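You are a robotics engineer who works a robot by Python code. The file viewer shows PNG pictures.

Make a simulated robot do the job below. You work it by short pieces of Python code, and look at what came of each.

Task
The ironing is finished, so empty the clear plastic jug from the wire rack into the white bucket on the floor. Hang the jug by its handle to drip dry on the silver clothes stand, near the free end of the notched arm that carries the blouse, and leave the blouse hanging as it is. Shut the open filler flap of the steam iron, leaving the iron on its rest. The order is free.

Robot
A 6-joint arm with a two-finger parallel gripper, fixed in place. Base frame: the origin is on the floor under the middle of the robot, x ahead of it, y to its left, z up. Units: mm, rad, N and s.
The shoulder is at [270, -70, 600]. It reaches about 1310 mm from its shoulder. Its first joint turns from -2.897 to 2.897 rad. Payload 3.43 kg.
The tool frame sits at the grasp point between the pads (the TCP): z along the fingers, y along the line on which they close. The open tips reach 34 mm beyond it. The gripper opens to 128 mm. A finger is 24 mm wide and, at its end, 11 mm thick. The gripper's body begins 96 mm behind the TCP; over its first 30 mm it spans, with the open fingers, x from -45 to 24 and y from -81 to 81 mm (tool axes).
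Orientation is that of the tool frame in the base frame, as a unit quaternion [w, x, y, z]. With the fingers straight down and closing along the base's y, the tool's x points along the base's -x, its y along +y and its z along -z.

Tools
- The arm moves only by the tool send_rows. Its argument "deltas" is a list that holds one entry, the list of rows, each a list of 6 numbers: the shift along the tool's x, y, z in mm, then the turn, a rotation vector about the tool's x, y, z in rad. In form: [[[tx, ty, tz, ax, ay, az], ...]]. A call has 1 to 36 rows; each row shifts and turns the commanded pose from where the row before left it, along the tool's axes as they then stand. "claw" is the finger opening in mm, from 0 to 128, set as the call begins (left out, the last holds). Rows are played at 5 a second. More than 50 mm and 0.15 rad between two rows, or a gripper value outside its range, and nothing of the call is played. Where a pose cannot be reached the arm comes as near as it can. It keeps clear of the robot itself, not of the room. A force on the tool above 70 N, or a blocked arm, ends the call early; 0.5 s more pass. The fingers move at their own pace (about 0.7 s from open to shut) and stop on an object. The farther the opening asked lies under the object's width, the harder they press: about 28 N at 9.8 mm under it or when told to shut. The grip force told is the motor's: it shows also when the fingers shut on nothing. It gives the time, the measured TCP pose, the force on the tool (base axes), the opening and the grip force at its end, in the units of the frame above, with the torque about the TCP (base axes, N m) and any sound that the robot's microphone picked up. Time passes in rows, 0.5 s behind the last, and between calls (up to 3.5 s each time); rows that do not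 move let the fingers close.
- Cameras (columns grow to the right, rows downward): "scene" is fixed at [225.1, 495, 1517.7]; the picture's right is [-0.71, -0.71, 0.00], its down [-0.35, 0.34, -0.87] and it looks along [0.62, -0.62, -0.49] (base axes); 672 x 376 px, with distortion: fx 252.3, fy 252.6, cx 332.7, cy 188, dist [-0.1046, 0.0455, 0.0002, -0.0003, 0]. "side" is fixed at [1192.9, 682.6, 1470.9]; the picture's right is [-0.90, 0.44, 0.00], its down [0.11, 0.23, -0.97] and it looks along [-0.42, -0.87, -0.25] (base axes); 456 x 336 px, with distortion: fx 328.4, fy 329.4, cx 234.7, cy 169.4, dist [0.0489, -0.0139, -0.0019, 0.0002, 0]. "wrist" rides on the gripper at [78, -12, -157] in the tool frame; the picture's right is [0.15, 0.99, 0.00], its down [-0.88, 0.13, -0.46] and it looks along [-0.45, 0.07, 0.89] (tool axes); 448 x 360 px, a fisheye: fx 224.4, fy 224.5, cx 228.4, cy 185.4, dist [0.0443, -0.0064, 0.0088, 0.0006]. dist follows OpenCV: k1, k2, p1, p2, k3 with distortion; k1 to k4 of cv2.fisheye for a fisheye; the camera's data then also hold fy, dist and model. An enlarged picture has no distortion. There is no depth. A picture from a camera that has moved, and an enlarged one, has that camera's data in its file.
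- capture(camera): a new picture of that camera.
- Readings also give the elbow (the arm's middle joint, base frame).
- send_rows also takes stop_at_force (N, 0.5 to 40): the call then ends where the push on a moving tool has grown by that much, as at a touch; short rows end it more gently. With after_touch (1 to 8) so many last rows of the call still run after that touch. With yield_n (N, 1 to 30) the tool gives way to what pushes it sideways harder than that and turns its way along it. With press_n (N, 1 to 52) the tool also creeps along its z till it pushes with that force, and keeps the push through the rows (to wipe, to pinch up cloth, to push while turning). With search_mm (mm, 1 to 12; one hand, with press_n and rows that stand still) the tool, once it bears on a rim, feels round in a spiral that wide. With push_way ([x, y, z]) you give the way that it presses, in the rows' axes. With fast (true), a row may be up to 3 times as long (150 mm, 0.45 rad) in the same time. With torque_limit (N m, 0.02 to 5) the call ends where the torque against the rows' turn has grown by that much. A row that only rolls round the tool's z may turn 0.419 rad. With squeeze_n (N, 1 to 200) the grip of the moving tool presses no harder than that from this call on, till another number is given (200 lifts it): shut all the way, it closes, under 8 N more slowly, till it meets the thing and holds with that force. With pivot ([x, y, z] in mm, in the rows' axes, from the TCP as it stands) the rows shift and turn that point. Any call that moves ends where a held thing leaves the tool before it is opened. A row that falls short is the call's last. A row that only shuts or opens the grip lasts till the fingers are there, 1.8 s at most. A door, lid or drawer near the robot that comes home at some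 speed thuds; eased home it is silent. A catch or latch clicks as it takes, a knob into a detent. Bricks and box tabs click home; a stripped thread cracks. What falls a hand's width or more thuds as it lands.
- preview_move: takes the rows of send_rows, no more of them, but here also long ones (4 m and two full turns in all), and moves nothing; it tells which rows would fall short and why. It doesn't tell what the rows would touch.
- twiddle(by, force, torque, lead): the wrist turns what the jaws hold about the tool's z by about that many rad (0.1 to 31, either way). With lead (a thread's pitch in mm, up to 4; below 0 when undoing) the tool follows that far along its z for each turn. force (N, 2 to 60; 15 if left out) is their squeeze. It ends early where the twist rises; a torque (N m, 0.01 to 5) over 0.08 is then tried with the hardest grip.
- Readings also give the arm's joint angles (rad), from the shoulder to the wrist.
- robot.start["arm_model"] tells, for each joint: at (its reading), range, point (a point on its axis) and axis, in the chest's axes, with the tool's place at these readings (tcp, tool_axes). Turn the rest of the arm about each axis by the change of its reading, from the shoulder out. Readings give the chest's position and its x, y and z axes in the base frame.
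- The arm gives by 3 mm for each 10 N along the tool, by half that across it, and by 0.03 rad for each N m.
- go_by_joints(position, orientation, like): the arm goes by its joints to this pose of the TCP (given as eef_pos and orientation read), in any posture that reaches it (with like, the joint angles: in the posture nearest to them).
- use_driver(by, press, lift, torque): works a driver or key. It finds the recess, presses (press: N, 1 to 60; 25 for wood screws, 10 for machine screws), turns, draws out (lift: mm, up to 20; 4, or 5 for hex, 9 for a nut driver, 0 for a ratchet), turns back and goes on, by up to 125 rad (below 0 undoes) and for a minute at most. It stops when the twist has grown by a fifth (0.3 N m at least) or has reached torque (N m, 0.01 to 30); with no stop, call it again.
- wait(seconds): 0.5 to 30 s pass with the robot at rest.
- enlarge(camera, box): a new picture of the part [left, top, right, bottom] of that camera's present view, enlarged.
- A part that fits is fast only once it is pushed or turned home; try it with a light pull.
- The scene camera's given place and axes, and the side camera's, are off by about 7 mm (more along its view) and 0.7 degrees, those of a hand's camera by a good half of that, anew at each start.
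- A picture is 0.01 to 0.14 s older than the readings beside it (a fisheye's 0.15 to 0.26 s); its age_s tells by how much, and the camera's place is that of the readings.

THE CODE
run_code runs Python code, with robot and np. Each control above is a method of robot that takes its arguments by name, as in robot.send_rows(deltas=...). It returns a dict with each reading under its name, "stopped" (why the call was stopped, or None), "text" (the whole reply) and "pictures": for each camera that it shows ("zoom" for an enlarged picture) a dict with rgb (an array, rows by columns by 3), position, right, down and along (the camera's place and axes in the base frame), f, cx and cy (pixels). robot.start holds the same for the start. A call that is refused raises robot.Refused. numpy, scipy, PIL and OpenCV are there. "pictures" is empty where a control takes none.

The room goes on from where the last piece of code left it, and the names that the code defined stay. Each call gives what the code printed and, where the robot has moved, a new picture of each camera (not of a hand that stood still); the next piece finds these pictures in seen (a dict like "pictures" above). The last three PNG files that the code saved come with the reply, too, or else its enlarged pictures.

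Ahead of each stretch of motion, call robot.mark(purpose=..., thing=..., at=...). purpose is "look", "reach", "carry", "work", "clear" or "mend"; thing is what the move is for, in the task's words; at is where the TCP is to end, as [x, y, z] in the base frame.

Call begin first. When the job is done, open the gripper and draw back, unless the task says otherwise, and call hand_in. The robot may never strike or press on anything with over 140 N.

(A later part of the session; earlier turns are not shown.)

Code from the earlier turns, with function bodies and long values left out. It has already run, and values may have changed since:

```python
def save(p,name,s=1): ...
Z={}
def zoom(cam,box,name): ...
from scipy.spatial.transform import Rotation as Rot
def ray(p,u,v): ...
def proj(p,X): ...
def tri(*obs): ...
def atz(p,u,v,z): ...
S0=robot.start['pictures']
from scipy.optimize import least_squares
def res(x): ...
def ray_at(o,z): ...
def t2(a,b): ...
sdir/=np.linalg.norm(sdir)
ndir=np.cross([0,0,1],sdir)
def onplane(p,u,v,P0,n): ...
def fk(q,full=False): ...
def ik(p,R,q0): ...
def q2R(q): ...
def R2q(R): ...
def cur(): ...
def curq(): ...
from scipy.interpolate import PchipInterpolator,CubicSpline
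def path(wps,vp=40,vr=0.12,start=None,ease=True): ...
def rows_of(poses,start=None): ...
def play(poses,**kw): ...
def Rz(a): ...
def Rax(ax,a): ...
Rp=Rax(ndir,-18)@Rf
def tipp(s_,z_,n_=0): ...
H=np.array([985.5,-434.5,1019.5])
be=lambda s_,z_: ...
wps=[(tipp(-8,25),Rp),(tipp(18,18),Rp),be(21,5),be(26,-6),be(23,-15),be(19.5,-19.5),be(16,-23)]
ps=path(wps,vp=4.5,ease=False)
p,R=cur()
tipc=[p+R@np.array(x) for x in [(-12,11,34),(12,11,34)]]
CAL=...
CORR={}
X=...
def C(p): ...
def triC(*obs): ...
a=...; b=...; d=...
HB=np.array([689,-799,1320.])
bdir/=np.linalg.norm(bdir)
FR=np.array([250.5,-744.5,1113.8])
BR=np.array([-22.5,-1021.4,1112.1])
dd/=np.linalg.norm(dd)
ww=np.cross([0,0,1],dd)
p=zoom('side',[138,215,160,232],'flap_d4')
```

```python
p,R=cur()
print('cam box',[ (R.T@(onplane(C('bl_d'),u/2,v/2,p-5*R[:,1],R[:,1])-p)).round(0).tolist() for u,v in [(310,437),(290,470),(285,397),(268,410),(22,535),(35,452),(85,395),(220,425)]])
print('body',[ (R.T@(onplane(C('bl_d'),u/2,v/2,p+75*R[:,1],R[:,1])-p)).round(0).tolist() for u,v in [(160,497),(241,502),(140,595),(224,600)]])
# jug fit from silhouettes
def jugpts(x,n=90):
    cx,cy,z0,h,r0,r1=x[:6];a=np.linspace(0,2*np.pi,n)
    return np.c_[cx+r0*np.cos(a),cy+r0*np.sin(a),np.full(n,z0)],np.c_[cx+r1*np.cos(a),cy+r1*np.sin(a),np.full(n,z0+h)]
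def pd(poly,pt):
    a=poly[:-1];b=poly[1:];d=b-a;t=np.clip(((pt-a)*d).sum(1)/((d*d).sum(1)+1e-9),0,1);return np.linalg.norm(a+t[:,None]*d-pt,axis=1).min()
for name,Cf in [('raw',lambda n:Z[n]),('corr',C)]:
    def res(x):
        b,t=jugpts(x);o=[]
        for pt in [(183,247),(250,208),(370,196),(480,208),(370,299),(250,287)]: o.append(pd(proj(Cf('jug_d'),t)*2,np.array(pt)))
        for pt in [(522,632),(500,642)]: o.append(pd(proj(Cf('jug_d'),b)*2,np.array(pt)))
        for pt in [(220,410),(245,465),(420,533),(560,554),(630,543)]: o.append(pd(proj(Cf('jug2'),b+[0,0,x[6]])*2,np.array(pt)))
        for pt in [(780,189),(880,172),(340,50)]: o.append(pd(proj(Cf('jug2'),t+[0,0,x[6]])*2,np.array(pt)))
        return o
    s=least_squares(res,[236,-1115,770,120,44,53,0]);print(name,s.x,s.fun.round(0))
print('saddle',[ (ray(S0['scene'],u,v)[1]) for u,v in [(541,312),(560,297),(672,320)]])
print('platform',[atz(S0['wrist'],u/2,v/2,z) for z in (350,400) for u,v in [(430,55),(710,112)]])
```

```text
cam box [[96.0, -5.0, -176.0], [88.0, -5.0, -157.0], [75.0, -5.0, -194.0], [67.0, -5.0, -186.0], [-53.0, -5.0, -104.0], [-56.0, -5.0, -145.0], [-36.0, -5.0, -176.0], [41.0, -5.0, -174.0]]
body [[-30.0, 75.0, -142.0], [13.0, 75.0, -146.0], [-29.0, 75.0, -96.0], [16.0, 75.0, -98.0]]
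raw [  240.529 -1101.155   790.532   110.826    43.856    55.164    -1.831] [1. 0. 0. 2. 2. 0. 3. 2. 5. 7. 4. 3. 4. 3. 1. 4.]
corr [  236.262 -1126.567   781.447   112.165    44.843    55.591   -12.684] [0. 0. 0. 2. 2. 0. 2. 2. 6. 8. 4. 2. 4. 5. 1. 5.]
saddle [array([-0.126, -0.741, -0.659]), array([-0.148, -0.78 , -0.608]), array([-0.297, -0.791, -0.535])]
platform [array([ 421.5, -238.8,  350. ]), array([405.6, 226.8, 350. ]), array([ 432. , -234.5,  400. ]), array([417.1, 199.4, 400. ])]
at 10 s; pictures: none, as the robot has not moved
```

```python
def line(a,b,st=8):
    a=np.array(a,float);b=np.array(b,float);return np.linspace(a,b,max(2,int(np.linalg.norm(b-a)/st)))
def quad(o,u,v,st=15):
    o,u,v=[np.array(x,float) for x in (o,u,v)]
    A,B=np.meshgrid(np.linspace(0,1,int(np.linalg.norm(u)/st)+2),np.linspace(0,1,int(np.linalg.norm(v)/st)+2))
    return o+A.reshape(-1,1)*u+B.reshape(-1,1)*v
def cyl(c,r,z0,z1,st=15):
    a=np.linspace(0,2*np.pi,int(2*np.pi*r/st)+2);return np.vstack([np.c_[c[0]+r*np.cos(a),c[1]+r*np.sin(a),np.full(len(a),z)] for z in np.linspace(z0,z1,int((z1-z0)/st)+2)])
ez=np.array([0,0,1.])
def mkobs(F=(251.5,-738),zs=778,zb=997,sleeve=(480,-895),bucket=(64,-520,322)):
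    F=np.array([F[0],F[1],0.]);O={}
    O['post']=(line(F,F+1900*ez),9)
    O['shelf']=(quad(F+zs*ez,600*ww,390*dd),2)
    O['shelf2']=(quad(F+1117*ez,600*ww,390*dd),4)
    O['basket']=(np.vstack([quad(F+zb*ez+22*ww+10*dd,290*ww,245*dd),quad(F+zb*ez+22*ww+10*dd,290*ww,110*ez)]),2)
    O['rung']=(np.vstack([line(F+z*ez,F+z*ez+390*dd) for z in (255,425,597,942,1290,1460)]),5)
    O['sleeve']=(cyl(sleeve,42,790,1230),0)
    O['blouse']=(np.vstack([quad([490,-850,480],[390,170,0],[0,0,780],25),line([689,-799,1330],[527,-886,1246]),line([689,-799,1330],[850,-712,1246]),line([689,-799,1330],[689,-799,1400])]),12)
    O['bar']=(line([710,-880,1385],[645,-612,1385]),12)
    O['bottle']=(cyl((55,-1025),55,778,1070),0)
    O['bucket']=(cyl(bucket,114,150,bucket[2],10),2)
    st=np.array([(860,-190,830),(1050,-53,830),(850,228,830),(656,93,830)],float)
    O['stack']=(np.vstack([quad(st[i],st[(i+1)%4]-st[i],350*ez,25) for i in range(4)]),5)
    O['board']=(np.vstack([quad([640,-380,830],[380,0,0],[0,800,0],25),quad([660,-600,825],[380,0,0],[0,220,0],25)]),10)
    O['iron']=(np.vstack([line([950,-445,1003],[855,-470,950]),line([850,-470,880],[815,-480,945])]),22)
    O['ant']=(line([925,-675,800],[925,-675,1410]),15)
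    return O
OB=mkobs()
def dbox(P,lo,hi):
    c=(np.array(lo)+hi)/2;h=(np.array(hi)-lo)/2;q=np.abs(P-c)-h
    return np.linalg.norm(np.maximum(q,0),axis=1)+np.minimum(q.max(1),0)
def dcyl(P,c,ax,r,hl):
    v=P-c;t=v@ax;q=np.c_[np.linalg.norm(v-np.outer(t,ax),axis=1)-r,np.abs(t)-hl]
    return np.linalg.norm(np.maximum(q,0),axis=1)+np.minimum(q.max(1),0)
def dseg(P,a,b,r):
    d=b-a;t=np.clip((P-a)@d/(d@d),0,1);return np.linalg.norm(a+t[:,None]*d-P,axis=1)-r
JG=dict(z=12,xb=-62,ang=34)
def clear(q,jug=False,op=128,O=None):
    p,R,P,A=fk(q,True);out={}
    for n,(X,r) in (O or OB).items():
        T=(X-p)@R
        ds=dict(fing=np.minimum(dbox(T,[-12,op/2,-96],[12,op/2+16,34]),dbox(T,[-12,-op/2-16,-96],[12,-op/2,34])),
          body=np.minimum(dbox(T,[-30,-81,-148],[24,81,-96]),dbox(T,[-50,-45,-148],[24,45,-100])),cam=dbox(T,[35,-35,-197],[100,12,-152]),
          flange=dcyl(T,np.array([0,0,-185.]),ez,38,38),wrist=dcyl(X,P[4],A[4],44,48),fore=dseg(X,P[3],P[4]-40*A[3],52),
          fore0=dseg(X,P[2],P[3],62),elbow=dcyl(X,P[2],A[2],68,68),upper=dseg(X,P[1],P[2],65))
        if jug:
            ds['jug']=dcyl(T,np.array([JG['xb']+55.5,0,JG['z']]),np.array([1.,0,0]),55,55.5)
            a=np.radians(JG['ang']);hp=np.array([0,87*np.sin(a),JG['z']+87*np.cos(a)])
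            ds['handle']=dseg(T,hp+[JG['xb']+25,0,0],hp+[JG['xb']+100,0,0],6)
        k=min(ds,key=lambda k:ds[k].min());out[n]=(round(float(ds[k].min()-r)),k)
    return out
def worst(q,n=3,**kw):
    c=clear(q,**kw);return sorted([(v[0],k,v[1]) for k,v in c.items()])[:n]
def Rh(az,pitch=0,roll=0):
    a=np.radians(az);z=np.array([np.cos(a),np.sin(a),0]);y=np.cross(z,ez);R=np.c_[ez,y,z]
    return R@Rax([0,1,0],-pitch)@Rax([0,0,1],roll)
J=np.array([238,-1113,780.])
for az in [-112,-116,-120,-124,-128]:
    R=Rh(az,4);q,e=ik(J+62*ez-12*R[:,2],R,np.array([1.45,.7,1.3,2.1,.7,1.]));print(az,R[:,2],q,round(e,1),worst(q,4))
    q,e=ik(J+62*ez-12*R[:,2],R,np.array([1.45,.7,1.3,-2.1,.7,-1.]));print('    ',q,round(e,1))
```

```text
-112 [-0.374 -0.925 -0.07 ] [ 1.489  0.585  1.483  0.89  -0.615  2.387] 0.0 [(13, 'post', 'fore'), (16, 'shelf', 'wrist'), (17, 'rung', 'fore'), (36, 'basket', 'fore')]
     [ 1.489  0.585  1.483 -2.252  0.615 -0.754] 0.0
-116 [-0.437 -0.897 -0.07 ] [ 1.469  0.6    1.456  1.006 -0.672  2.295] 0.0 [(16, 'shelf', 'wrist'), (24, 'sleeve', 'wrist'), (26, 'post', 'fore'), (30, 'rung', 'fore')]
     [ 1.469  0.6    1.456 -2.136  0.672 -0.847] 0.0
-120 [-0.499 -0.864 -0.07 ] [ 1.45   0.617  1.424  1.107 -0.734  2.216] 0.0 [(7, 'sleeve', 'wrist'), (16, 'shelf', 'wrist'), (38, 'post', 'fore'), (39, 'basket', 'cam')]
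     [ 1.45   0.617  1.425 -2.035  0.734 -0.925] 0.0
-124 [-0.558 -0.827 -0.07 ] [ 1.433  0.637  1.388  1.194 -0.798  2.149] 0.0 [(-2, 'sleeve', 'wrist'), (17, 'shelf', 'wrist'), (39, 'basket', 'cam'), (47, 'blouse', 'fore')]
     [ 1.433  0.637  1.388 -1.948  0.798 -0.993] 0.0
-128 [-0.614 -0.786 -0.07 ] [ 1.418  0.66   1.347  1.27  -0.865  2.09 ] 0.0 [(-12, 'sleeve', 'wrist'), (17, 'shelf', 'wrist'), (34, 'blouse', 'fore'), (39, 'basket', 'cam')]
     [ 1.418  0.66   1.347 -1.871  0.865 -1.051] 0.0
at 10 s; pictures: none, as the robot has not moved
```

```python
from scipy.optimize import minimize
qg=np.array([1.469,0.6,1.456,-2.136,0.672,-0.847]);q=qg.copy()
for y in [-1060,-1020,-980,-940,-900,-860,-820,-780,-740,-700]:
    best=[]
    for az in [-105,-116,-125]:
        b=None
        for x in range(250,440,10):
            qq,e=ik(np.array([x,y,850.]),Rh(az,4),q)
            c=clear(qq,O={k:OB[k] for k in ['post','sleeve','blouse','rung']});m=min(v[0] for v in c.values())
            if b is None or m>b[0]: b=(m,x,az)
        best.append(b)
    print(y,best)
```

```text
-1060 [(33, 290, -105), (29, 250, -116), (-6, 250, -125)]
-1020 [(31, 290, -105), (42, 260, -116), (12, 250, -125)]
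-980 [(30, 290, -105), (42, 260, -116), (37, 250, -125)]
-940 [(30, 310, -105), (29, 280, -116), (33, 260, -125)]
-900 [(22, 330, -105), (29, 310, -116), (30, 290, -125)]
-860 [(22, 340, -105), (28, 330, -116), (29, 310, -125)]
-820 [(23, 350, -105), (28, 350, -116), (31, 340, -125)]
-780 [(44, 250, -105), (38, 250, -116), (32, 250, -125)]
-740 [(54, 250, -105), (55, 250, -116), (55, 250, -125)]
-700 [(77, 420, -105), (74, 410, -116), (75, 400, -125)]
at 10 s; pictures: none, as the robot has not moved
```

```python
def jpath(qs,vp=42,vr=0.12,vq=0.16):
    Q=np.array(qs);d=[]
    for a,b in zip(Q[:-1],Q[1:]):
        (p0,Ra),(p1,Rb)=fk(a),fk(b);d.append(max(np.linalg.norm(p1-p0)/vp,Rot.from_matrix(Ra.T@Rb).magnitude()/vr,np.abs(b-a).max()/vq))
    t=np.r_[0,np.cumsum(d)];f=PchipInterpolator(t,Q)
    tt=np.linspace(0,t[-1],300);F=[fk(f(x)) for x in tt];QQ=f(tt)
    ds=[max(np.linalg.norm(F[i+1][0]-F[i][0])/vp,Rot.from_matrix(F[i][1].T@F[i+1][1]).magnitude()/vr,np.abs(QQ[i+1]-QQ[i]).max()/vq) for i in range(299)]
    s=np.r_[0,np.cumsum(ds)];n=int(np.ceil(s[-1]))+2
    w=np.ones(n);w[0]=w[-1]=.33;w[1]=w[-2]=.67
    return f(np.interp(np.cumsum(w)/w.sum()*s[-1],s,tt))
def poses_of(Q):
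    out=[]
    for q in Q:
        p,R=fk(q);out.append((p,Rot.from_matrix(R).as_matrix()))
    return out
p,R=cur();q0,_=ik(p,R,curq())
q1,_=ik(p+[3,1,55],R,q0)
qpre,e=ik(np.array([405,-715,862.]),Rh(-116,4),qg);print(qpre,e)
qm=np.array([0.85,0.1,1.3,-1.0,1.3,-0.8])
Q=jpath([q0,q1,qm,qpre])
for q in Q: 
    f=fk(q,1);print(f[0].round(0),f[1][:,2].round(2),f[2][4].round(0),q.round(2),worst(q))
```

```text
[ 1.045  0.081  2.211 -1.934  1.089 -0.781] 4.006907635681997e-13
[1005. -431. 1043.] [ 0.3   0.09 -0.95] [ 929. -453. 1282.] [ 0.53  0.5   0.73  0.23  1.68 -0.74] [(62, 'iron', 'fing'), (133, 'board', 'upper'), (136, 'ant', 'body')]
[1007. -431. 1062.] [ 0.3   0.09 -0.95] [ 931. -453. 1300.] [ 0.53  0.54  0.63  0.23  1.74 -0.73] [(67, 'iron', 'fing'), (119, 'board', 'upper'), (137, 'ant', 'body')]
[1006. -430. 1087.] [ 0.3   0.09 -0.95] [ 930. -452. 1326.] [ 0.53  0.59  0.47  0.24  1.85 -0.7 ] [(76, 'iron', 'fing'), (100, 'board', 'upper'), (137, 'ant', 'body')]
[ 980. -457. 1101.] [ 0.3  -0.   -0.95] [ 905. -456. 1341.] [ 0.55  0.55  0.51  0.16  1.81 -0.71] [(55, 'iron', 'fing'), (117, 'board', 'upper'), (120, 'ant', 'body')]
[ 952. -485. 1114.] [ 0.29 -0.1  -0.95] [ 879. -460. 1353.] [ 0.57  0.51  0.56  0.07  1.77 -0.72] [(46, 'iron', 'fing'), (98, 'ant', 'fing'), (114, 'blouse', 'body')]
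[ 922. -511. 1125.] [ 0.27 -0.19 -0.94] [ 855. -463. 1362.] [ 0.59  0.46  0.61 -0.01  1.73 -0.73] [(55, 'iron', 'fing'), (63, 'ant', 'fing'), (84, 'blouse', 'fing')]
[ 891. -536. 1137.] [ 0.24 -0.28 -0.93] [ 831. -466. 1370.] [ 0.62  0.42  0.67 -0.09  1.69 -0.74] [(41, 'ant', 'fing'), (47, 'blouse', 'fing'), (73, 'iron', 'fing')]
[ 858. -559. 1147.] [ 0.2  -0.36 -0.91] [ 808. -468. 1376.] [ 0.64  0.38  0.72 -0.18  1.65 -0.74] [(25, 'blouse', 'fing'), (41, 'ant', 'fing'), (98, 'iron', 'fing')]
[ 823. -580. 1158.] [ 0.15 -0.44 -0.88] [ 785. -469. 1379.] [ 0.66  0.34  0.78 -0.26  1.61 -0.75] [(18, 'blouse', 'fing'), (71, 'ant', 'fing'), (97, 'bar', 'cam')]
[ 788. -600. 1167.] [ 0.1  -0.52 -0.85] [ 763. -470. 1381.] [ 0.68  0.3   0.83 -0.34  1.57 -0.76] [(15, 'blouse', 'fing'), (82, 'bar', 'cam'), (108, 'ant', 'fing')]
[ 752. -618. 1176.] [ 0.04 -0.58 -0.81] [ 742. -472. 1380.] [ 0.71  0.26  0.89 -0.43  1.53 -0.77] [(16, 'blouse', 'fing'), (73, 'bar', 'cam'), (136, 'ant', 'body')]
[ 715. -635. 1184.] [-0.03 -0.64 -0.77] [ 721. -473. 1376.] [ 0.73  0.23  0.95 -0.52  1.49 -0.78] [(17, 'blouse', 'fing'), (48, 'bar', 'body'), (158, 'ant', 'body')]
[ 676. -650. 1191.] [-0.1  -0.7  -0.71] [ 701. -475. 1369.] [ 0.76  0.19  1.02 -0.62  1.44 -0.78] [(22, 'blouse', 'fing'), (27, 'bar', 'body'), (183, 'ant', 'body')]
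[ 638. -665. 1195.] [-0.18 -0.74 -0.65] [ 682. -478. 1357.] [ 0.78  0.16  1.09 -0.72  1.4  -0.79] [(19, 'bar', 'body'), (23, 'blouse', 'fing'), (168, 'sleeve', 'fing')]
[ 601. -678. 1194.] [-0.26 -0.77 -0.58] [ 666. -484. 1339.] [ 0.81  0.13  1.17 -0.83  1.36 -0.8 ] [(27, 'blouse', 'fing'), (29, 'bar', 'body'), (138, 'sleeve', 'fing')]
[ 571. -692. 1186.] [-0.33 -0.79 -0.51] [ 654. -493. 1314.] [ 0.83  0.11  1.25 -0.94  1.32 -0.8 ] [(27, 'blouse', 'fing'), (48, 'bar', 'body'), (113, 'sleeve', 'fing')]
[ 548. -707. 1168.] [-0.4  -0.8  -0.45] [ 648. -506. 1280.] [ 0.86  0.1   1.33 -1.04  1.29 -0.8 ] [(21, 'blouse', 'fing'), (72, 'bar', 'wrist'), (92, 'sleeve', 'fing')]
[ 528. -720. 1146.] [-0.45 -0.8  -0.38] [ 642. -518. 1243.] [ 0.88  0.1   1.41 -1.13  1.26 -0.8 ] [(16, 'blouse', 'fing'), (75, 'sleeve', 'fing'), (96, 'bar', 'wrist')]
[ 509. -730. 1123.] [-0.5  -0.81 -0.32] [ 634. -528. 1204.] [ 0.9   0.09  1.49 -1.23  1.24 -0.8 ] [(14, 'blouse', 'fing'), (62, 'sleeve', 'fing'), (129, 'bar', 'wrist')]
[ 493. -739. 1097.] [-0.52 -0.81 -0.27] [ 624. -535. 1164.] [ 0.92  0.09  1.58 -1.32  1.21 -0.8 ] [(10, 'blouse', 'fing'), (51, 'sleeve', 'fing'), (129, 'shelf2', 'fing')]
[ 478. -744. 1069.] [-0.54 -0.81 -0.21] [ 613. -540. 1123.] [ 0.94  0.09  1.67 -1.41  1.19 -0.8 ] [(13, 'blouse', 'fing'), (42, 'sleeve', 'fing'), (116, 'shelf2', 'fing')]
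[ 464. -747. 1039.] [-0.54 -0.82 -0.17] [ 600. -540. 1081.] [ 0.96  0.09  1.75 -1.5   1.17 -0.8 ] [(9, 'blouse', 'fing'), (37, 'sleeve', 'fing'), (109, 'basket', 'fing')]
[ 451. -747. 1007.] [-0.54 -0.83 -0.13] [ 586. -538. 1039.] [ 0.98  0.08  1.84 -1.59  1.15 -0.8 ] [(16, 'blouse', 'fing'), (35, 'sleeve', 'fing'), (97, 'basket', 'fing')]
[ 439. -744.  973.] [-0.52 -0.85 -0.1 ] [ 570. -531.  998.] [ 1.    0.08  1.93 -1.68  1.13 -0.79] [(23, 'blouse', 'fing'), (38, 'sleeve', 'fing'), (94, 'post', 'fing')]
[ 427. -738.  937.] [-0.5  -0.86 -0.08] [ 553. -521.  957.] [ 1.01  0.08  2.03 -1.76  1.11 -0.79] [(31, 'blouse', 'fing'), (46, 'sleeve', 'fing'), (81, 'post', 'fing')]
[ 416. -728.  900.] [-0.47 -0.88 -0.07] [ 534. -507.  917.] [ 1.03  0.08  2.12 -1.85  1.1  -0.79] [(45, 'blouse', 'fing'), (58, 'sleeve', 'fing'), (70, 'post', 'fing')]
[ 409. -720.  874.] [-0.45 -0.89 -0.07] [ 521. -496.  892.] [ 1.04  0.08  2.18 -1.91  1.09 -0.78] [(57, 'blouse', 'fing'), (65, 'post', 'fing'), (68, 'sleeve', 'fing')]
[ 405. -715.  862.] [-0.44 -0.9  -0.07] [ 515. -490.  880.] [ 1.04  0.08  2.21 -1.93  1.09 -0.78] [(62, 'blouse', 'fing'), (63, 'post', 'fing'), (73, 'sleeve', 'fing')]
at 10 s; pictures: none, as the robot has not moved
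```

```python
qa=np.array([0.60,0.22,1.06,-0.15,1.70,-0.72])
qb=np.array([0.78,-0.12,1.8,-0.9,1.32,-0.76])
Q=jpath([q0,q1,qa,qb,qpre],vr=0.13)
for q in Q: 
    f=fk(q,1);print(f[0].round(0),f[1][:,2].round(2),f[2][4].round(0),q.round(2),worst(q))
ps=poses_of(Q);rw=np.array(rows_of(ps));print(len(ps),np.linalg.norm(rw[:,:3],axis=1).max(),np.linalg.norm(rw[:,3:],axis=1).max())
print(robot.preview_move(deltas=[rows_of(ps)])['text'])
```

```text
[1006. -431. 1042.] [ 0.3   0.09 -0.95] [ 930. -453. 1281.] [ 0.53  0.51  0.74  0.23  1.67 -0.74] [(61, 'iron', 'fing'), (133, 'board', 'upper'), (136, 'ant', 'body')]
[1009. -432. 1060.] [ 0.3   0.09 -0.95] [ 933. -454. 1298.] [ 0.53  0.54  0.63  0.23  1.74 -0.73] [(66, 'iron', 'fing'), (119, 'board', 'upper'), (136, 'ant', 'body')]
[1006. -430. 1086.] [ 0.3   0.09 -0.95] [ 930. -452. 1325.] [ 0.53  0.59  0.47  0.24  1.84 -0.7 ] [(76, 'iron', 'fing'), (100, 'board', 'upper'), (137, 'ant', 'body')]
[ 970. -439. 1096.] [ 0.26  0.03 -0.96] [ 903. -447. 1337.] [ 0.54  0.52  0.57  0.17  1.83 -0.7 ] [(65, 'iron', 'fing'), (128, 'board', 'upper'), (132, 'ant', 'body')]
[ 930. -448. 1099.] [ 0.22 -0.03 -0.97] [ 875. -441. 1344.] [ 0.55  0.44  0.7   0.1   1.8  -0.71] [(65, 'iron', 'fing'), (131, 'ant', 'fing'), (140, 'blouse', 'body')]
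[ 890. -455. 1100.] [ 0.17 -0.08 -0.98] [ 846. -435. 1346.] [ 0.57  0.37  0.81  0.02  1.77 -0.71] [(71, 'iron', 'fing'), (124, 'ant', 'fing'), (130, 'blouse', 'fing')]
[ 850. -462. 1097.] [ 0.12 -0.14 -0.98] [ 819. -428. 1343.] [ 0.58  0.3   0.92 -0.05  1.74 -0.71] [(83, 'iron', 'fing'), (124, 'blouse', 'fing'), (125, 'ant', 'fing')]
[ 810. -470. 1091.] [ 0.07 -0.19 -0.98] [ 793. -422. 1336.] [ 0.59  0.24  1.02 -0.12  1.71 -0.72] [(92, 'iron', 'fing'), (124, 'blouse', 'fing'), (138, 'ant', 'fing')]
[ 772. -481. 1081.] [ 0.01 -0.25 -0.97] [ 769. -418. 1324.] [ 0.61  0.19  1.12 -0.2   1.68 -0.72] [(86, 'iron', 'fing'), (129, 'blouse', 'fing'), (159, 'ant', 'fing')]
[ 733. -491. 1073.] [-0.05 -0.31 -0.95] [ 744. -414. 1312.] [ 0.63  0.13  1.22 -0.28  1.64 -0.73] [(92, 'iron', 'fing'), (135, 'blouse', 'fing'), (167, 'bar', 'cam')]
[ 694. -501. 1065.] [-0.1  -0.37 -0.92] [ 718. -408. 1297.] [ 0.65  0.08  1.32 -0.36  1.59 -0.73] [(114, 'iron', 'fing'), (142, 'blouse', 'fing'), (164, 'bar', 'wrist')]
[ 655. -510. 1058.] [-0.15 -0.43 -0.89] [ 692. -402. 1281.] [ 0.67  0.03  1.41 -0.45  1.54 -0.74] [(146, 'iron', 'fing'), (149, 'blouse', 'fing'), (156, 'board', 'fing')]
[ 616. -520. 1049.] [-0.2  -0.49 -0.85] [ 667. -396. 1261.] [ 0.69 -0.02  1.51 -0.54  1.49 -0.74] [(152, 'board', 'fing'), (157, 'blouse', 'fing'), (174, 'bar', 'wrist')]
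[ 577. -530. 1039.] [-0.26 -0.55 -0.79] [ 643. -392. 1238.] [ 0.71 -0.07  1.6  -0.63  1.44 -0.75] [(158, 'board', 'fing'), (162, 'blouse', 'fing'), (188, 'bar', 'wrist')]
[ 540. -543. 1027.] [-0.32 -0.61 -0.73] [ 621. -390. 1210.] [ 0.74 -0.1   1.69 -0.74  1.38 -0.75] [(166, 'blouse', 'fing'), (176, 'board', 'fing'), (207, 'bar', 'wrist')]
[ 508. -559. 1013.] [-0.39 -0.66 -0.65] [ 605. -394. 1176.] [ 0.77 -0.12  1.78 -0.87  1.33 -0.76] [(164, 'blouse', 'fing'), (200, 'board', 'fing'), (214, 'sleeve', 'fing')]
[ 482. -576.  998.] [-0.45 -0.69 -0.57] [ 594. -403. 1141.] [ 0.8  -0.12  1.85 -0.98  1.29 -0.76] [(158, 'blouse', 'fing'), (196, 'board', 'body'), (196, 'sleeve', 'fing')]
[ 460. -593.  985.] [-0.49 -0.72 -0.49] [ 583. -412. 1107.] [ 0.83 -0.11  1.91 -1.1   1.26 -0.77] [(151, 'blouse', 'fing'), (180, 'sleeve', 'fing'), (191, 'board', 'body')]
[ 442. -609.  972.] [-0.52 -0.75 -0.41] [ 573. -421. 1074.] [ 0.86 -0.1   1.97 -1.22  1.22 -0.77] [(142, 'blouse', 'fing'), (166, 'sleeve', 'fing'), (187, 'board', 'body')]
[ 428. -625.  958.] [-0.54 -0.78 -0.33] [ 562. -430. 1041.] [ 0.89 -0.09  2.03 -1.34  1.19 -0.77] [(134, 'blouse', 'fing'), (152, 'sleeve', 'fing'), (160, 'board', 'wrist')]
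[ 417. -641.  944.] [-0.54 -0.8  -0.26] [ 552. -440. 1009.] [ 0.92 -0.07  2.08 -1.46  1.17 -0.77] [(123, 'blouse', 'fing'), (134, 'board', 'wrist'), (136, 'post', 'fing')]
[ 409. -658.  928.] [-0.53 -0.83 -0.2 ] [ 542. -451.  977.] [ 0.95 -0.04  2.12 -1.58  1.14 -0.78] [(110, 'blouse', 'fing'), (113, 'post', 'fing'), (115, 'board', 'wrist')]
[ 405. -676.  909.] [-0.51 -0.85 -0.14] [ 533. -463.  945.] [ 0.98 -0.01  2.16 -1.7   1.12 -0.78] [(92, 'post', 'fing'), (97, 'blouse', 'fing'), (105, 'rung', 'fing')]
[ 404. -695.  888.] [-0.48 -0.87 -0.1 ] [ 524. -476.  913.] [ 1.01  0.03  2.19 -1.82  1.1  -0.78] [(74, 'post', 'fing'), (81, 'blouse', 'fing'), (91, 'sleeve', 'fing')]
[ 404. -708.  871.] [-0.45 -0.89 -0.08] [ 518. -485.  891.] [ 1.03  0.06  2.2  -1.89  1.09 -0.78] [(65, 'post', 'fing'), (69, 'blouse', 'fing'), (79, 'sleeve', 'fing')]
[ 405. -715.  862.] [-0.44 -0.9  -0.07] [ 515. -490.  880.] [ 1.04  0.08  2.21 -1.93  1.09 -0.78] [(62, 'blouse', 'fing'), (63, 'post', 'fing'), (73, 'sleeve', 'fing')]
26 40.9512223825751 0.12672606081768487
every row is in reach
at 10 s; pictures: scene, wrist, side
```

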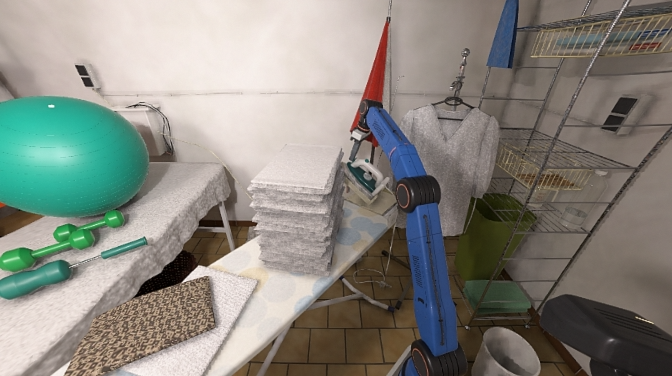

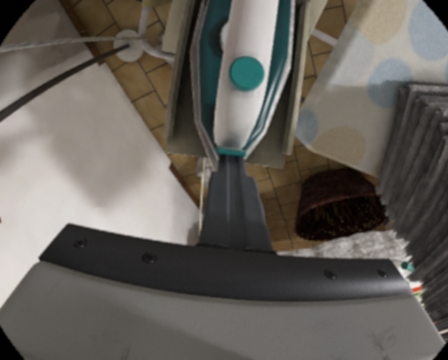

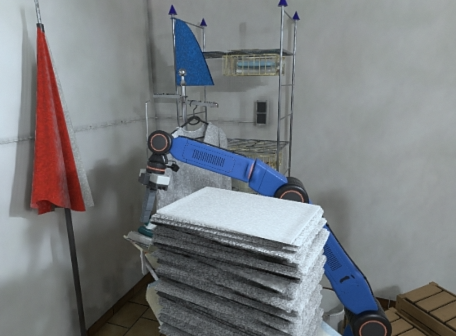

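```python
p,R=cur()
ps=path([(p+[4,1,54],R)],vp=40)
robot.mark(purpose='clear',thing='filler flap of the steam iron',at=[float(x) for x in ps[-1][0]])
play(ps)
p=zoom('scene',[341,150,371,172],'flap_s5');p=zoom('side',[135,210,160,232],'flap_d5')
```

```text
time: 11.5
eef_pos: [1008.5, -428.6, 1086.2]
orientation: [0.156, -0.131, 0.979, 0.023]
contact_force: [0.3, 0.8, -0.7]
torque: [0.02, -0.01, 0.0]
opening: 0.0
grasp_force: 19.9
joint angles: [0.52, 0.599, 0.0, 0.454, 0.23, 1.854, -0.695]
elbow: [582.8, -248.2, 1049.9]
joints allow a turn about the tool's z of: [3.665, -2.269]
chest position: [271.6, -0.7, 597.6]
chest axes: [[1.0, 0.0, -0.0019], [0.0, 1.0, 0.0019], [0.0019, -0.0019, 1.0]]
target [1006.2 -429.7 1087.7]
flap_s5 (378, 672, 3) {'position': array([ 225.1,  495. , 1517.7]), 'right': array([-0.705, -0.709,  0.   ]), 'down': array([-0.345,  0.343, -0.874]), 'along': array([ 0.619, -0.616, -0.487]), 'f': 3797.1, 'cx': -16.1, 'cy': 595.7, 'age_s': 0.087}
flap_d5 (334, 456, 3) {'position': array([1192.9,  682.6, 1470.9]), 'right': array([-0.899,  0.438,  0.   ]), 'down': array([ 0.11 ,  0.226, -0.968]), 'along': array([-0.424, -0.87 , -0.252]), 'f': 5002.4, 'cx': 1550.8, 'cy': -614.8, 'age_s': 0.1}
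at 12 s; pictures: scene, wrist, side, flap_s5.png, flap_d5.png
```

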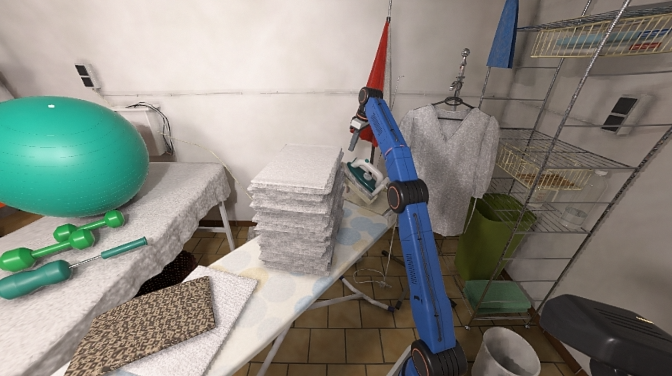

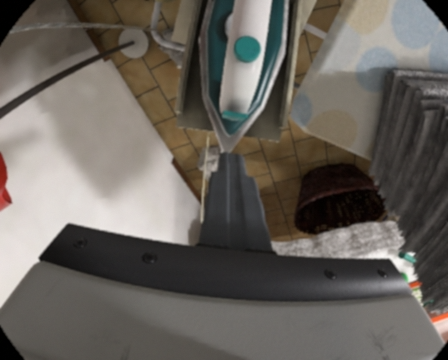

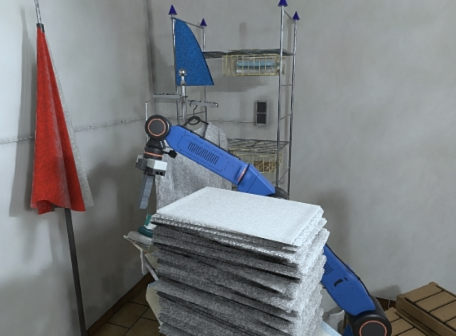

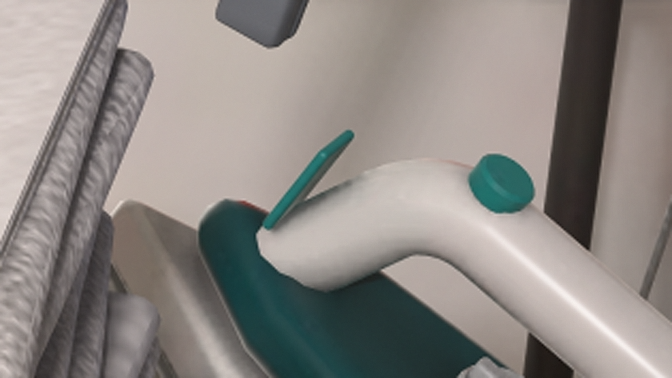

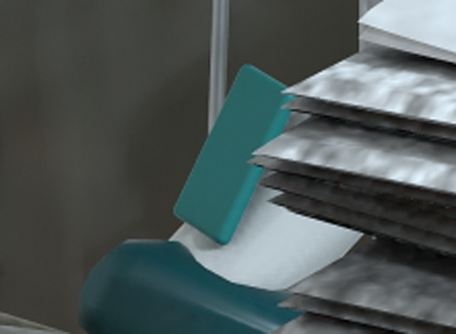

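```python
p,R=cur();q0,_=ik(p,R,curq())
Q=jpath([q0,qa,qb,qpre],vr=0.13);ps=poses_of(Q)
print(min(worst(q)[0] for q in Q))
robot.mark(purpose='reach',thing='clear plastic jug',at=[float(x) for x in ps[-1][0]])
play(ps,claw=128)
Z['w_pre']=robot.capture(camera='wrist')['pictures']['wrist'];save(Z['w_pre'],'w_pre.png',3)
p=zoom('wrist',[175,70,295,170],'jug_w');save(p,'jug_w.png',2)
```

```text
(62, 'blouse', 'fing')
time: 16.7
eef_pos: [406.3, -717.9, 864.2]
orientation: [-0.577, -0.388, 0.62, -0.364]
contact_force: [0.2, -0.3, 0.3]
torque: [0.0, -0.01, 0.01]
opening: 127.8
grasp_force: 0.0
joint angles: [1.045, 0.073, 0.0, 2.203, -1.929, 1.08, -0.791]
elbow: [313.4, -146.1, 1164.0]
joints allow a turn about the tool's z of: [3.665, -2.094]
chest position: [271.3, -0.7, 597.7]
chest axes: [[1.0, 0.0001, -0.0013], [-0.0001, 1.0, 0.0018], [0.0013, -0.0018, 1.0]]
target [ 405. -715.  862.]
jug_w (448, 448, 3) {'position': array([ 482.8, -587.9,  955.3]), 'right': array([-0.896,  0.421,  0.143]), 'down': array([ 0.11 ,  0.521, -0.847]), 'along': array([-0.431, -0.743, -0.513]), 'f': 754.0, 'cx': 198.1, 'cy': 465.9, 'age_s': 0.234}
at 17 s; pictures: scene, wrist, side, w_pre.png, jug_w.png
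```

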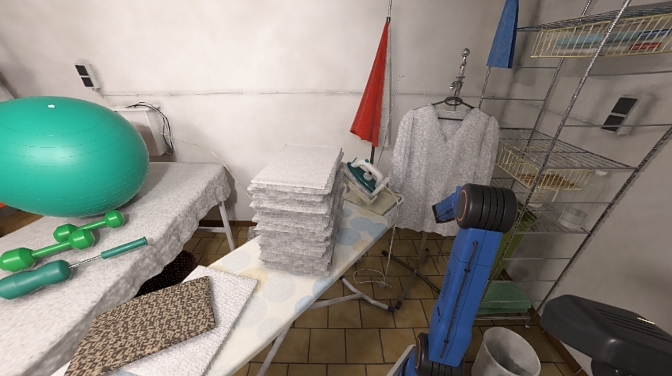

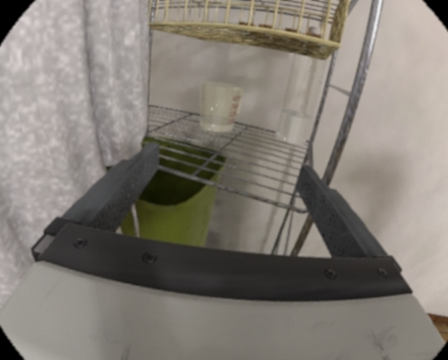

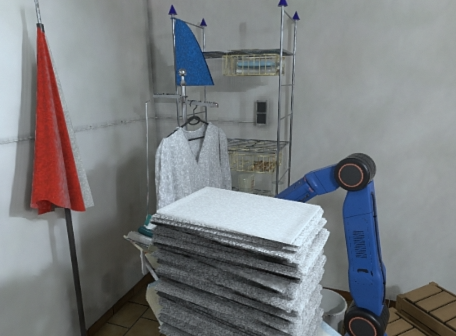

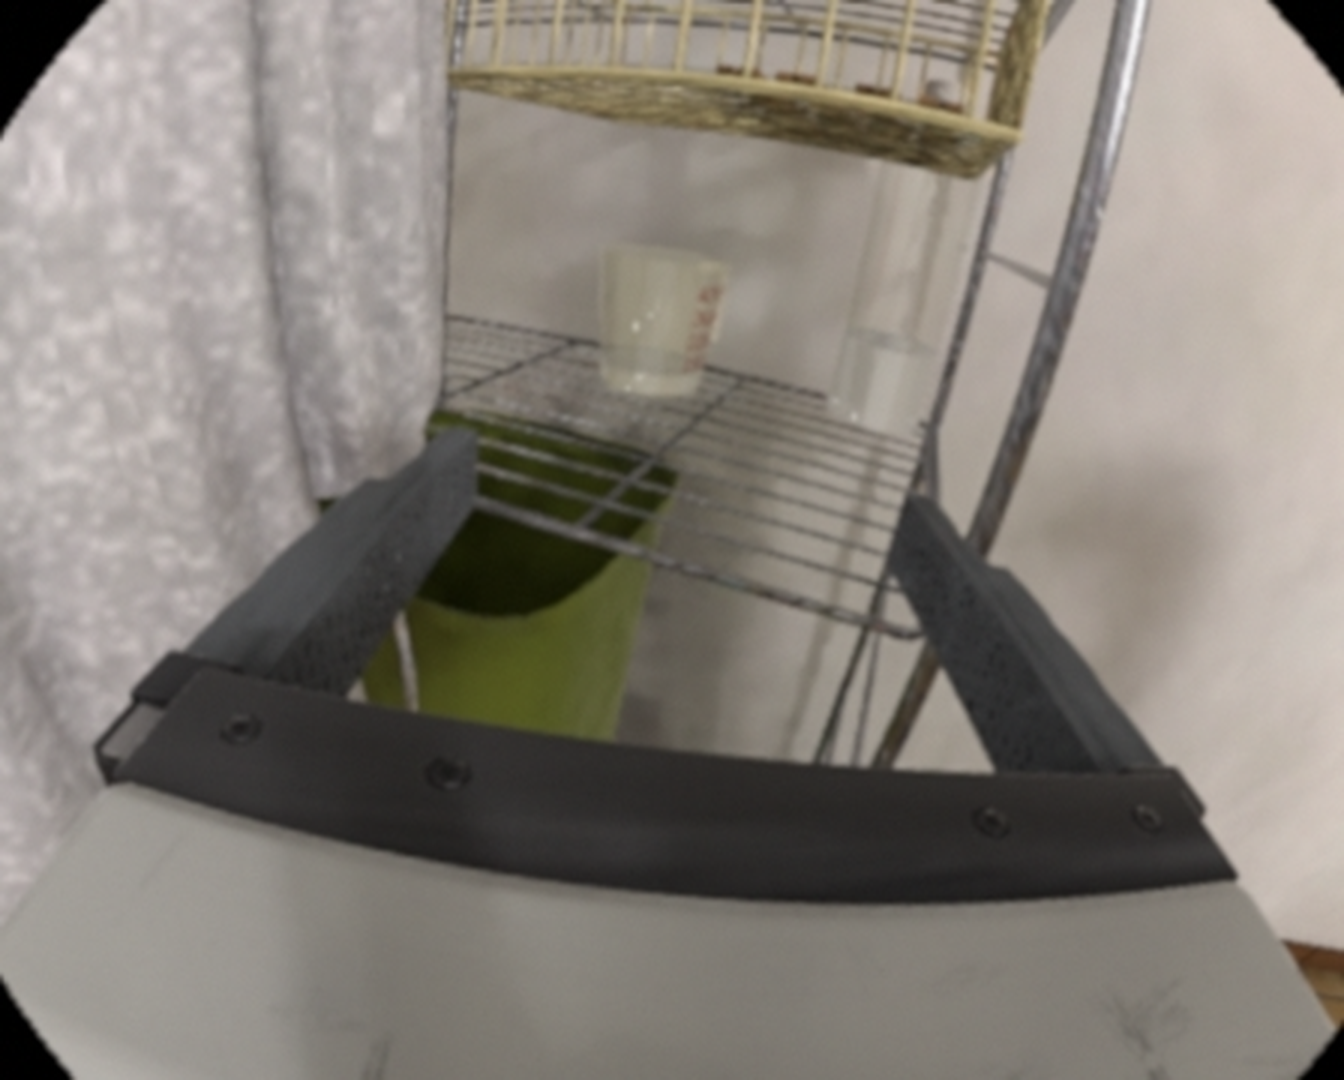

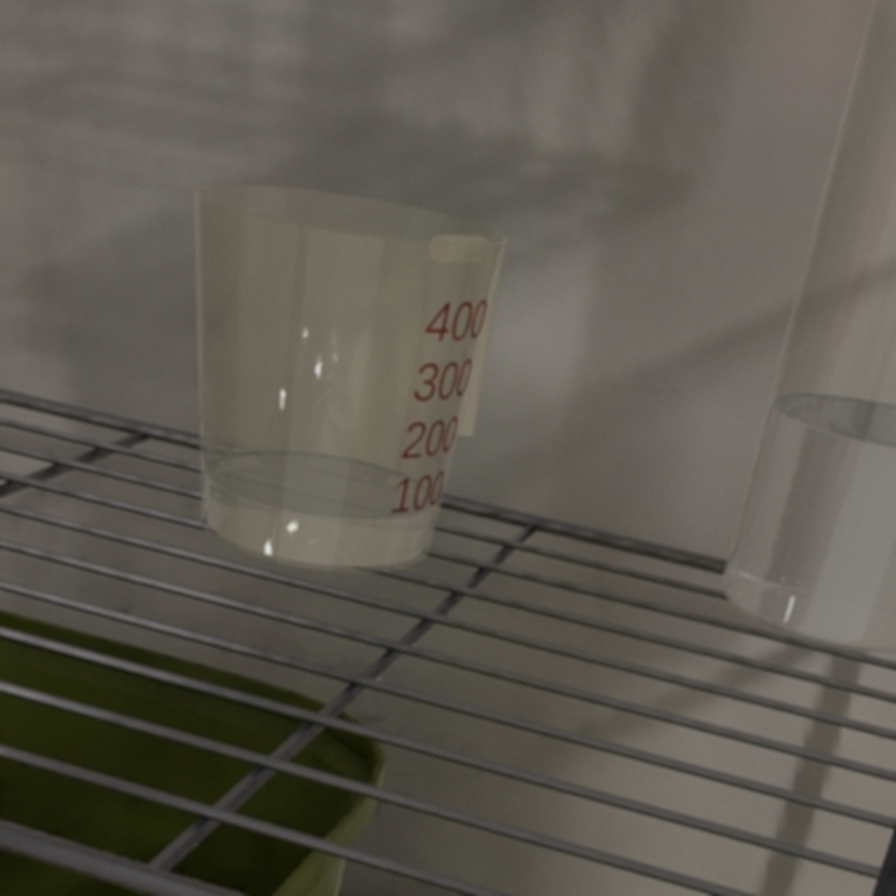

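```python
def h2(n,u,v,s=2): return (n,(u+.5)/s-.5,(v+.5)/s-.5)
PTS={
'ball':[('arm_s',369,42),('e',175,52)],
'bartip':[('arm_s',283,241),h2('arm_d',771,382)],
'collar':[('arm_s',338,175),h2('arm_d',157,219)],
'400':[h2('jug2',656,266),h2('jug_d',521,359),h2('jug_w',459,321)],
'200':[h2('jug2',579,398),h2('jug_d',509,494),h2('jug_w',432,439)],
'hcorner':[h2('jug2',1012,198),h2('jug_d',545,230),h2('jug_w',479,249)],
'hend':[h2('jug_d',550,455),h2('jug_w',462,435),h2('jug2',908,440)],
'shelfFR':[('a',328,129),('d',303,95)],'shelfBR':[('a',581,129),('d',355,47)],
'basketFR':[h2('jug2',386,152),('d',282,181),h2('w_pre',1018,138,3)],
'basketBR':[h2('rack2',922,308),h2('w_pre',975,176,3)],
'basketFL':[h2('rack2',358,150),h2('w_pre',450,74,3)],
'crossB':[h2('jug2',1005,628),h2('jug_w',537,525)],
'crossF':[h2('rack2',340,441),h2('jug_w',150,873)],
'ftf':[h2('flap_s2',543,278),h2('flap_w2',320,466),h2('flap_d2',368,236)],
'fbf':[h2('flap_s2',587,385),h2('flap_w2',346,297),h2('flap_d2',443,357)],
'ftn':[h2('flap_s',520,177),h2('flap_d',448,127)],
'ant':[('b',174,155),('e',39,171)],
'shR':[h2('bl_s',874,113),h2('bl_d',588,159)],
}
def camof(p):
    for cam in ['scene','side']:
        if np.linalg.norm(p['position']-S0[cam]['position'])<1: return cam
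    return 'wrist'
E={c:np.zeros(6) for c in ['scene','side','wrist']}
def C(p,E_=None):
    if isinstance(p,str):p=Z[p]
    e=(E_ or E)[camof(p)];M=np.c_[p['right'],p['down'],p['along']];M2=M@Rot.from_rotvec(e[3:]).as_matrix()
    q=dict(p);q['position']=p['position']+M@e[:3];q['right'],q['down'],q['along']=M2.T;return q
def ba(verbose=True):
    global E,XP
    names=list(PTS);x0=np.r_[np.zeros(18),np.concatenate([tri(*PTS[n])[0] for n in names])]
    sg=np.r_[[4,4,7,.007,.007,.007]*2,[2.2,2.2,4,.004,.004,.004]]
    def un(x): y=x[:18]*sg;return {c:y[6*i:6*i+6] for i,c in enumerate(['scene','side','wrist'])}
    def res(x):
        E_=un(x);o=list(x[:18]);cc={}
        def one(n,u,v,X):
            if n not in cc: cc[n]=C(n,E_)
            c=cc[n];dist=np.linalg.norm(X-c['position']);s=np.hypot(0.9,0.8*c['f']/dist)
            return (proj(c,X)[0]-[u,v])/s
        for i,n in enumerate(names):
            for ob in PTS[n]: o+=list(one(*ob,x[18+3*i:21+3*i]))
        for n,u,v,X in CAL: o+=list(one(n,u,v,X)/1.5)
        return np.array(o)
    s=least_squares(res,x0,loss='soft_l1',f_scale=2);E=un(s.x);XP={n:s.x[18+3*i:21+3*i] for i,n in enumerate(names)}
    if verbose:
        for c in E: print(c,E[c][:3],np.degrees(E[c][3:]))
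        for n in names: print(n,XP[n].round(1),triC(*PTS[n])[1])
# fingertip edge seen by the hand camera
pz=Z['flap_w2'];Rt=q2R([0.155,-0.13,0.979,0.019]);CAL.append(h2('flap_w2',457,312)+(np.array([950.5,-436,1103.9])+Rt@np.array([12,0,34]),))
ba()
for z,(u,v) in zip([1000,920,850],[(447,60),(445,230),(440,395)]):
    o,d=ray(C('w_pre'),u/3,v/3);print('sleeve ray',[(o+d*(y-o[1])/d[1]).round(0).tolist() for y in (-860,-900,-940)])
for (u,v) in [(895,340),(865,450),(826,515)]:
    o,d=ray(C('bl_s'),u/2,v/2);print('sleeve ray s',[(o+d*(y-o[1])/d[1]).round(0).tolist() for y in (-860,-900,-940)])
print('cuff',triC(h2('bl_s',775,512),h2('w_pre',315,497,3)))
print('post',[onplane(C('w_pre'),u/3,v/3,XP['shelfFR'],np.array([1.,0,0])).round(0) for u,v in [(1128,30),(1065,285),(985,540)]])
```

```text
scene [ 0.247  0.388 -2.02 ] [-0.403  0.11  -0.516]
side [ 2.11  -0.654 -4.41 ] [-0.051 -0.26   0.146]
wrist [-1.14   0.714 -1.403] [-0.125  0.101  0.166]
ball [ 711.8 -875.5 1521.3] [0.6, 0.6]
bartip [ 647.2 -612.9 1381.4] [0.2, 0.2]
collar [ 710.8 -876.6 1411. ] [0.2, 0.2]
400 [  211.8 -1081.9   867.7] [0.0, 0.3, 0.3]
200 [  213.2 -1086.3   826.3] [0.8, 0.1, 0.7]
hcorner [  156.7 -1169.    877.2] [2.5, 0.8, 3.1]
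hend [  150.9 -1173.5   804.7] [0.1, 0.2, 0.1]
shelfFR [ 250.5 -744.2 1117.6] [1.1, 1.1]
shelfBR [  -21.9 -1021.   1117.7] [1.5, 1.5]
basketFR [ 260.1 -773.4 1001.4] [0.4, 0.8, 0.4]
basketBR [  92.1 -943.8 1003.4] [0.7, 0.7]
basketFL [ 449.2 -956.3 1002.9] [3.8, 3.8]
crossB [  118.  -1152.5   773. ] [0.6, 0.6]
crossF [ 377.7 -892.1  770.2] [0.4, 0.4]
ftf [1006.7 -442.1 1053.9] [0.4, 0.9, 0.6]
fbf [ 989.8 -446.7 1018.8] [1.2, 0.5, 0.9]
ftn [1000.2 -419.4 1053.9] [0.4, 0.4]
ant [ 912.6 -675.5 1404.1] [0.2, 0.2]
shR [ 528.2 -881.9 1250.8] [0.6, 0.6]
sleeve ray [[457.0, -860.0, 994.0], [453.0, -900.0, 1000.0], [449.0, -940.0, 1006.0]]
sleeve ray [[453.0, -860.0, 930.0], [449.0, -900.0, 926.0], [444.0, -940.0, 922.0]]
sleeve ray [[454.0, -860.0, 862.0], [449.0, -900.0, 848.0], [445.0, -940.0, 834.0]]
sleeve ray s [[441.0, -860.0, 1045.0], [448.0, -900.0, 1031.0], [454.0, -940.0, 1017.0]]
sleeve ray s [[432.0, -860.0, 924.0], [438.0, -900.0, 906.0], [445.0, -940.0, 889.0]]
sleeve ray s [[445.0, -860.0, 838.0], [452.0, -900.0, 818.0], [458.0, -940.0, 798.0]]
cuff (array([  525.3, -1019.9,   740.7]), [1.1, 1.1])
post [array([ 250., -740., 1051.]), array([ 250., -741.,  950.]), array([ 250., -738.,  839.])]
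at 17 s; pictures: none, as the robot has not moved
```

```python
def res(x):
    b,t=jugpts(x);o=[]
    for n,T,B in [('jug_d',[(183,247),(250,208),(370,196),(480,208),(370,299),(250,287)],[]),('jug2',[(780,189),(880,172),(340,50)],[(220,410),(245,465),(420,533),(560,554),(630,543)]),
        ('jug_w',[(196,192),(260,184),(400,205),(507,238),(330,230)],[(204,520),(260,556),(340,569),(410,562)])]:
        c=C(n);o+=[pd(proj(c,t)*2+.5,np.array(pt)) for pt in T]+[pd(proj(c,b)*2+.5,np.array(pt)) for pt in B]
    return o
s=least_squares(res,[236,-1115,770,120,44,53]);print(s.x,s.fun.round(0))
J=s.x[:3].copy();JS=s.x.copy()
for k in ['hcorner','hend']:
    d=XP[k]-J;print(k,np.hypot(*d[:2]),np.degrees(np.arctan2(d[1],d[0])),d[2])
OB=mkobs(F=(250.3,-742),zs=775,zb=1001,sleeve=(492,-895));OB['sleeve']=(np.vstack([cyl((494,-880),42,790,1230),cyl((490,-930),42,790,1230)]),0)
for az in [-116,-118,-120,-122]:
    R=Rh(az,4);q,e=ik(J+62*ez-12*R[:,2],R,qg);print(az,q,round(e,1),worst(q,5))
Rg=Rh(-119,4);G=J+62*ez-12*Rg[:,2];print(G)
ps=path([([350,-850,850],Rh(-118,4)),(G-120*Rg[:,2]-4*ez,Rg),(G,Rg)],vp=30)
q=curq()
for a,b in ps:
    q,e=ik(a,b,q);print(a.round(0),q.round(2),worst(q,4))
```

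```text
[  236.213 -1126.29    778.886   114.082    44.233    56.118] [1. 0. 0. 3. 3. 1. 3. 3. 9. 7. 5. 6. 4. 7. 0. 3. 1. 1. 1. 2. 4. 3. 2.]
hcorner 90.23348904232613 -151.7767234404312 98.3279004015792
hend 97.47443219305268 -151.0595303459468 25.862188327349372
-116 [ 1.473  0.623  1.417 -2.122  0.661 -0.866] 0.0 [(17, 'shelf', 'wrist'), (25, 'post', 'fore'), (29, 'rung', 'fore'), (39, 'sleeve', 'wrist'), (42, 'basket', 'fore')]
-118 [ 1.463  0.631  1.402 -2.07   0.692 -0.907] 0.0 [(17, 'shelf', 'wrist'), (30, 'sleeve', 'wrist'), (31, 'post', 'fore'), (35, 'rung', 'fore'), (44, 'basket', 'fore')]
-120 [ 1.454  0.64   1.385 -2.022  0.723 -0.945] 0.0 [(18, 'shelf', 'wrist'), (22, 'sleeve', 'wrist'), (37, 'post', 'fore'), (41, 'rung', 'fore'), (44, 'basket', 'cam')]
-122 [ 1.446  0.65   1.367 -1.977  0.756 -0.98 ] 0.0 [(15, 'sleeve', 'wrist'), (19, 'shelf', 'wrist'), (43, 'post', 'fore'), (44, 'basket', 'cam'), (47, 'rung', 'fore')]
[  242.016 -1115.82    841.723]
[ 402. -726.  863.] [ 1.06  0.09  2.19 -1.95  1.07 -0.78] [(53, 'blouse', 'fing'), (53, 'sleeve', 'fing'), (59, 'post', 'fing'), (92, 'rung', 'fing')]
[ 394. -744.  860.] [ 1.09  0.11  2.17 -1.97  1.06 -0.77] [(40, 'sleeve', 'fing'), (44, 'blouse', 'fing'), (48, 'post', 'fing'), (81, 'shelf', 'fing')]
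[ 382. -770.  857.] [ 1.13  0.15  2.14 -1.99  1.03 -0.76] [(29, 'sleeve', 'fing'), (40, 'blouse', 'fing'), (41, 'post', 'fing'), (68, 'shelf', 'fing')]
[ 371. -797.  854.] [ 1.17  0.18  2.1  -2.01  1.01 -0.76] [(26, 'sleeve', 'fing'), (38, 'blouse', 'fing'), (43, 'post', 'fing'), (63, 'shelf', 'fing')]
[ 360. -823.  852.] [ 1.2   0.22  2.05 -2.03  0.99 -0.76] [(23, 'sleeve', 'fing'), (36, 'blouse', 'fing'), (46, 'post', 'fing'), (60, 'shelf', 'fing')]
[ 350. -850.  850.] [ 1.23  0.26  2.   -2.04  0.97 -0.76] [(20, 'sleeve', 'fing'), (32, 'blouse', 'fing'), (50, 'post', 'fing'), (59, 'shelf', 'fing')]
[ 341. -877.  849.] [ 1.26  0.29  1.95 -2.06  0.95 -0.77] [(15, 'sleeve', 'fing'), (26, 'blouse', 'body'), (55, 'post', 'fing'), (58, 'shelf', 'fing')]
[ 333. -905.  848.] [ 1.28  0.33  1.9  -2.06  0.92 -0.78] [(7, 'sleeve', 'body'), (19, 'blouse', 'body'), (40, 'shelf', 'body'), (60, 'post', 'body')]
[ 325. -933.  848.] [ 1.31  0.37  1.84 -2.07  0.9  -0.79] [(0, 'sleeve', 'body'), (12, 'blouse', 'body'), (28, 'shelf', 'body'), (67, 'post', 'body')]
[ 317. -961.  847.] [ 1.33  0.41  1.78 -2.07  0.88 -0.81] [(-2, 'sleeve', 'body'), (24, 'blouse', 'body'), (27, 'shelf', 'body'), (55, 'basket', 'cam')]
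[ 309. -988.  847.] [ 1.35  0.45  1.71 -2.06  0.85 -0.82] [(4, 'sleeve', 'body'), (25, 'blouse', 'wrist'), (27, 'shelf', 'body'), (43, 'basket', 'cam')]
[  298. -1015.   846.] [ 1.37  0.48  1.65 -2.06  0.83 -0.84] [(8, 'sleeve', 'wrist'), (12, 'blouse', 'wrist'), (26, 'shelf', 'body'), (42, 'basket', 'cam')]
[  286. -1041.   845.] [ 1.39  0.52  1.59 -2.06  0.8  -0.86] [(3, 'sleeve', 'wrist'), (11, 'blouse', 'wrist'), (25, 'shelf', 'body'), (41, 'basket', 'cam')]
[  273. -1066.   844.] [ 1.41  0.56  1.53 -2.06  0.77 -0.88] [(3, 'sleeve', 'wrist'), (22, 'blouse', 'wrist'), (24, 'shelf', 'wrist'), (41, 'basket', 'cam')]
[  258. -1091.   843.] [ 1.44  0.6   1.46 -2.05  0.74 -0.9 ] [(10, 'sleeve', 'wrist'), (19, 'shelf', 'wrist'), (42, 'blouse', 'wrist'), (43, 'basket', 'cam')]
[  247. -1108.   842.] [ 1.45  0.62  1.42 -2.05  0.72 -0.92] [(18, 'shelf', 'wrist'), (23, 'sleeve', 'wrist'), (39, 'post', 'fore'), (43, 'basket', 'cam')]
[  242. -1116.   842.] [ 1.46  0.64  1.39 -2.05  0.71 -0.93] [(18, 'shelf', 'wrist'), (26, 'sleeve', 'wrist'), (34, 'post', 'fore'), (38, 'rung', 'fore')]
at 17 s; pictures: none, as the robot has not moved
```

```python
OB['blouse']=(np.vstack([quad([525,-865,480],[350,175,0],[0,0,780],25),line([689,-799,1330],[527,-886,1246]),line([689,-799,1330],[850,-712,1246]),line([689,-799,1330],[689,-799,1400])]),20)
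def apose(d,az,lat=0,h=62):
    R=Rh(az,4);a=np.radians(az);return J+h*ez-d*np.array([np.cos(a),np.sin(a),0])+lat*R[:,1],R
for d in [12,40,70,100,130,160,200,240,280,320,360,400]:
    o=[]
    for lat in ([0] if d<70 else [0,10,20,30]):
        b=None
        for az in np.arange(-108,-124,-1.):
            q,e=ik(*apose(d,az,lat),qg);m=worst(q,1,O={k:OB[k] for k in ['post','sleeve','blouse','rung']})[0][0]
            if b is None or m>b[0]: b=(m,float(az),lat)
        o.append(b)
    print(d,o)
```

```text
12 [(30, -118.0, 0)]
40 [(30, -114.0, 0)]
70 [(34, -112.0, 0), (35, -114.0, 10), (37, -116.0, 20), (36, -118.0, 30)]
100 [(43, -111.0, 0), (44, -113.0, 10), (44, -115.0, 20), (44, -116.0, 30)]
130 [(45, -110.0, 0), (47, -112.0, 10), (49, -114.0, 20), (49, -116.0, 30)]
160 [(41, -109.0, 0), (43, -110.0, 10), (46, -112.0, 20), (46, -114.0, 30)]
200 [(32, -110.0, 0), (33, -112.0, 10), (32, -114.0, 20), (31, -116.0, 30)]
240 [(30, -111.0, 0), (31, -112.0, 10), (33, -114.0, 20), (31, -116.0, 30)]
280 [(30, -111.0, 0), (32, -112.0, 10), (33, -114.0, 20), (32, -116.0, 30)]
320 [(30, -111.0, 0), (32, -112.0, 10), (33, -114.0, 20), (32, -116.0, 30)]
360 [(31, -111.0, 0), (32, -112.0, 10), (33, -114.0, 20), (32, -116.0, 30)]
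400 [(37, -112.0, 0), (39, -113.0, 10), (36, -115.0, 20), (39, -116.0, 30)]
at 17 s; pictures: none, as the robot has not moved
```

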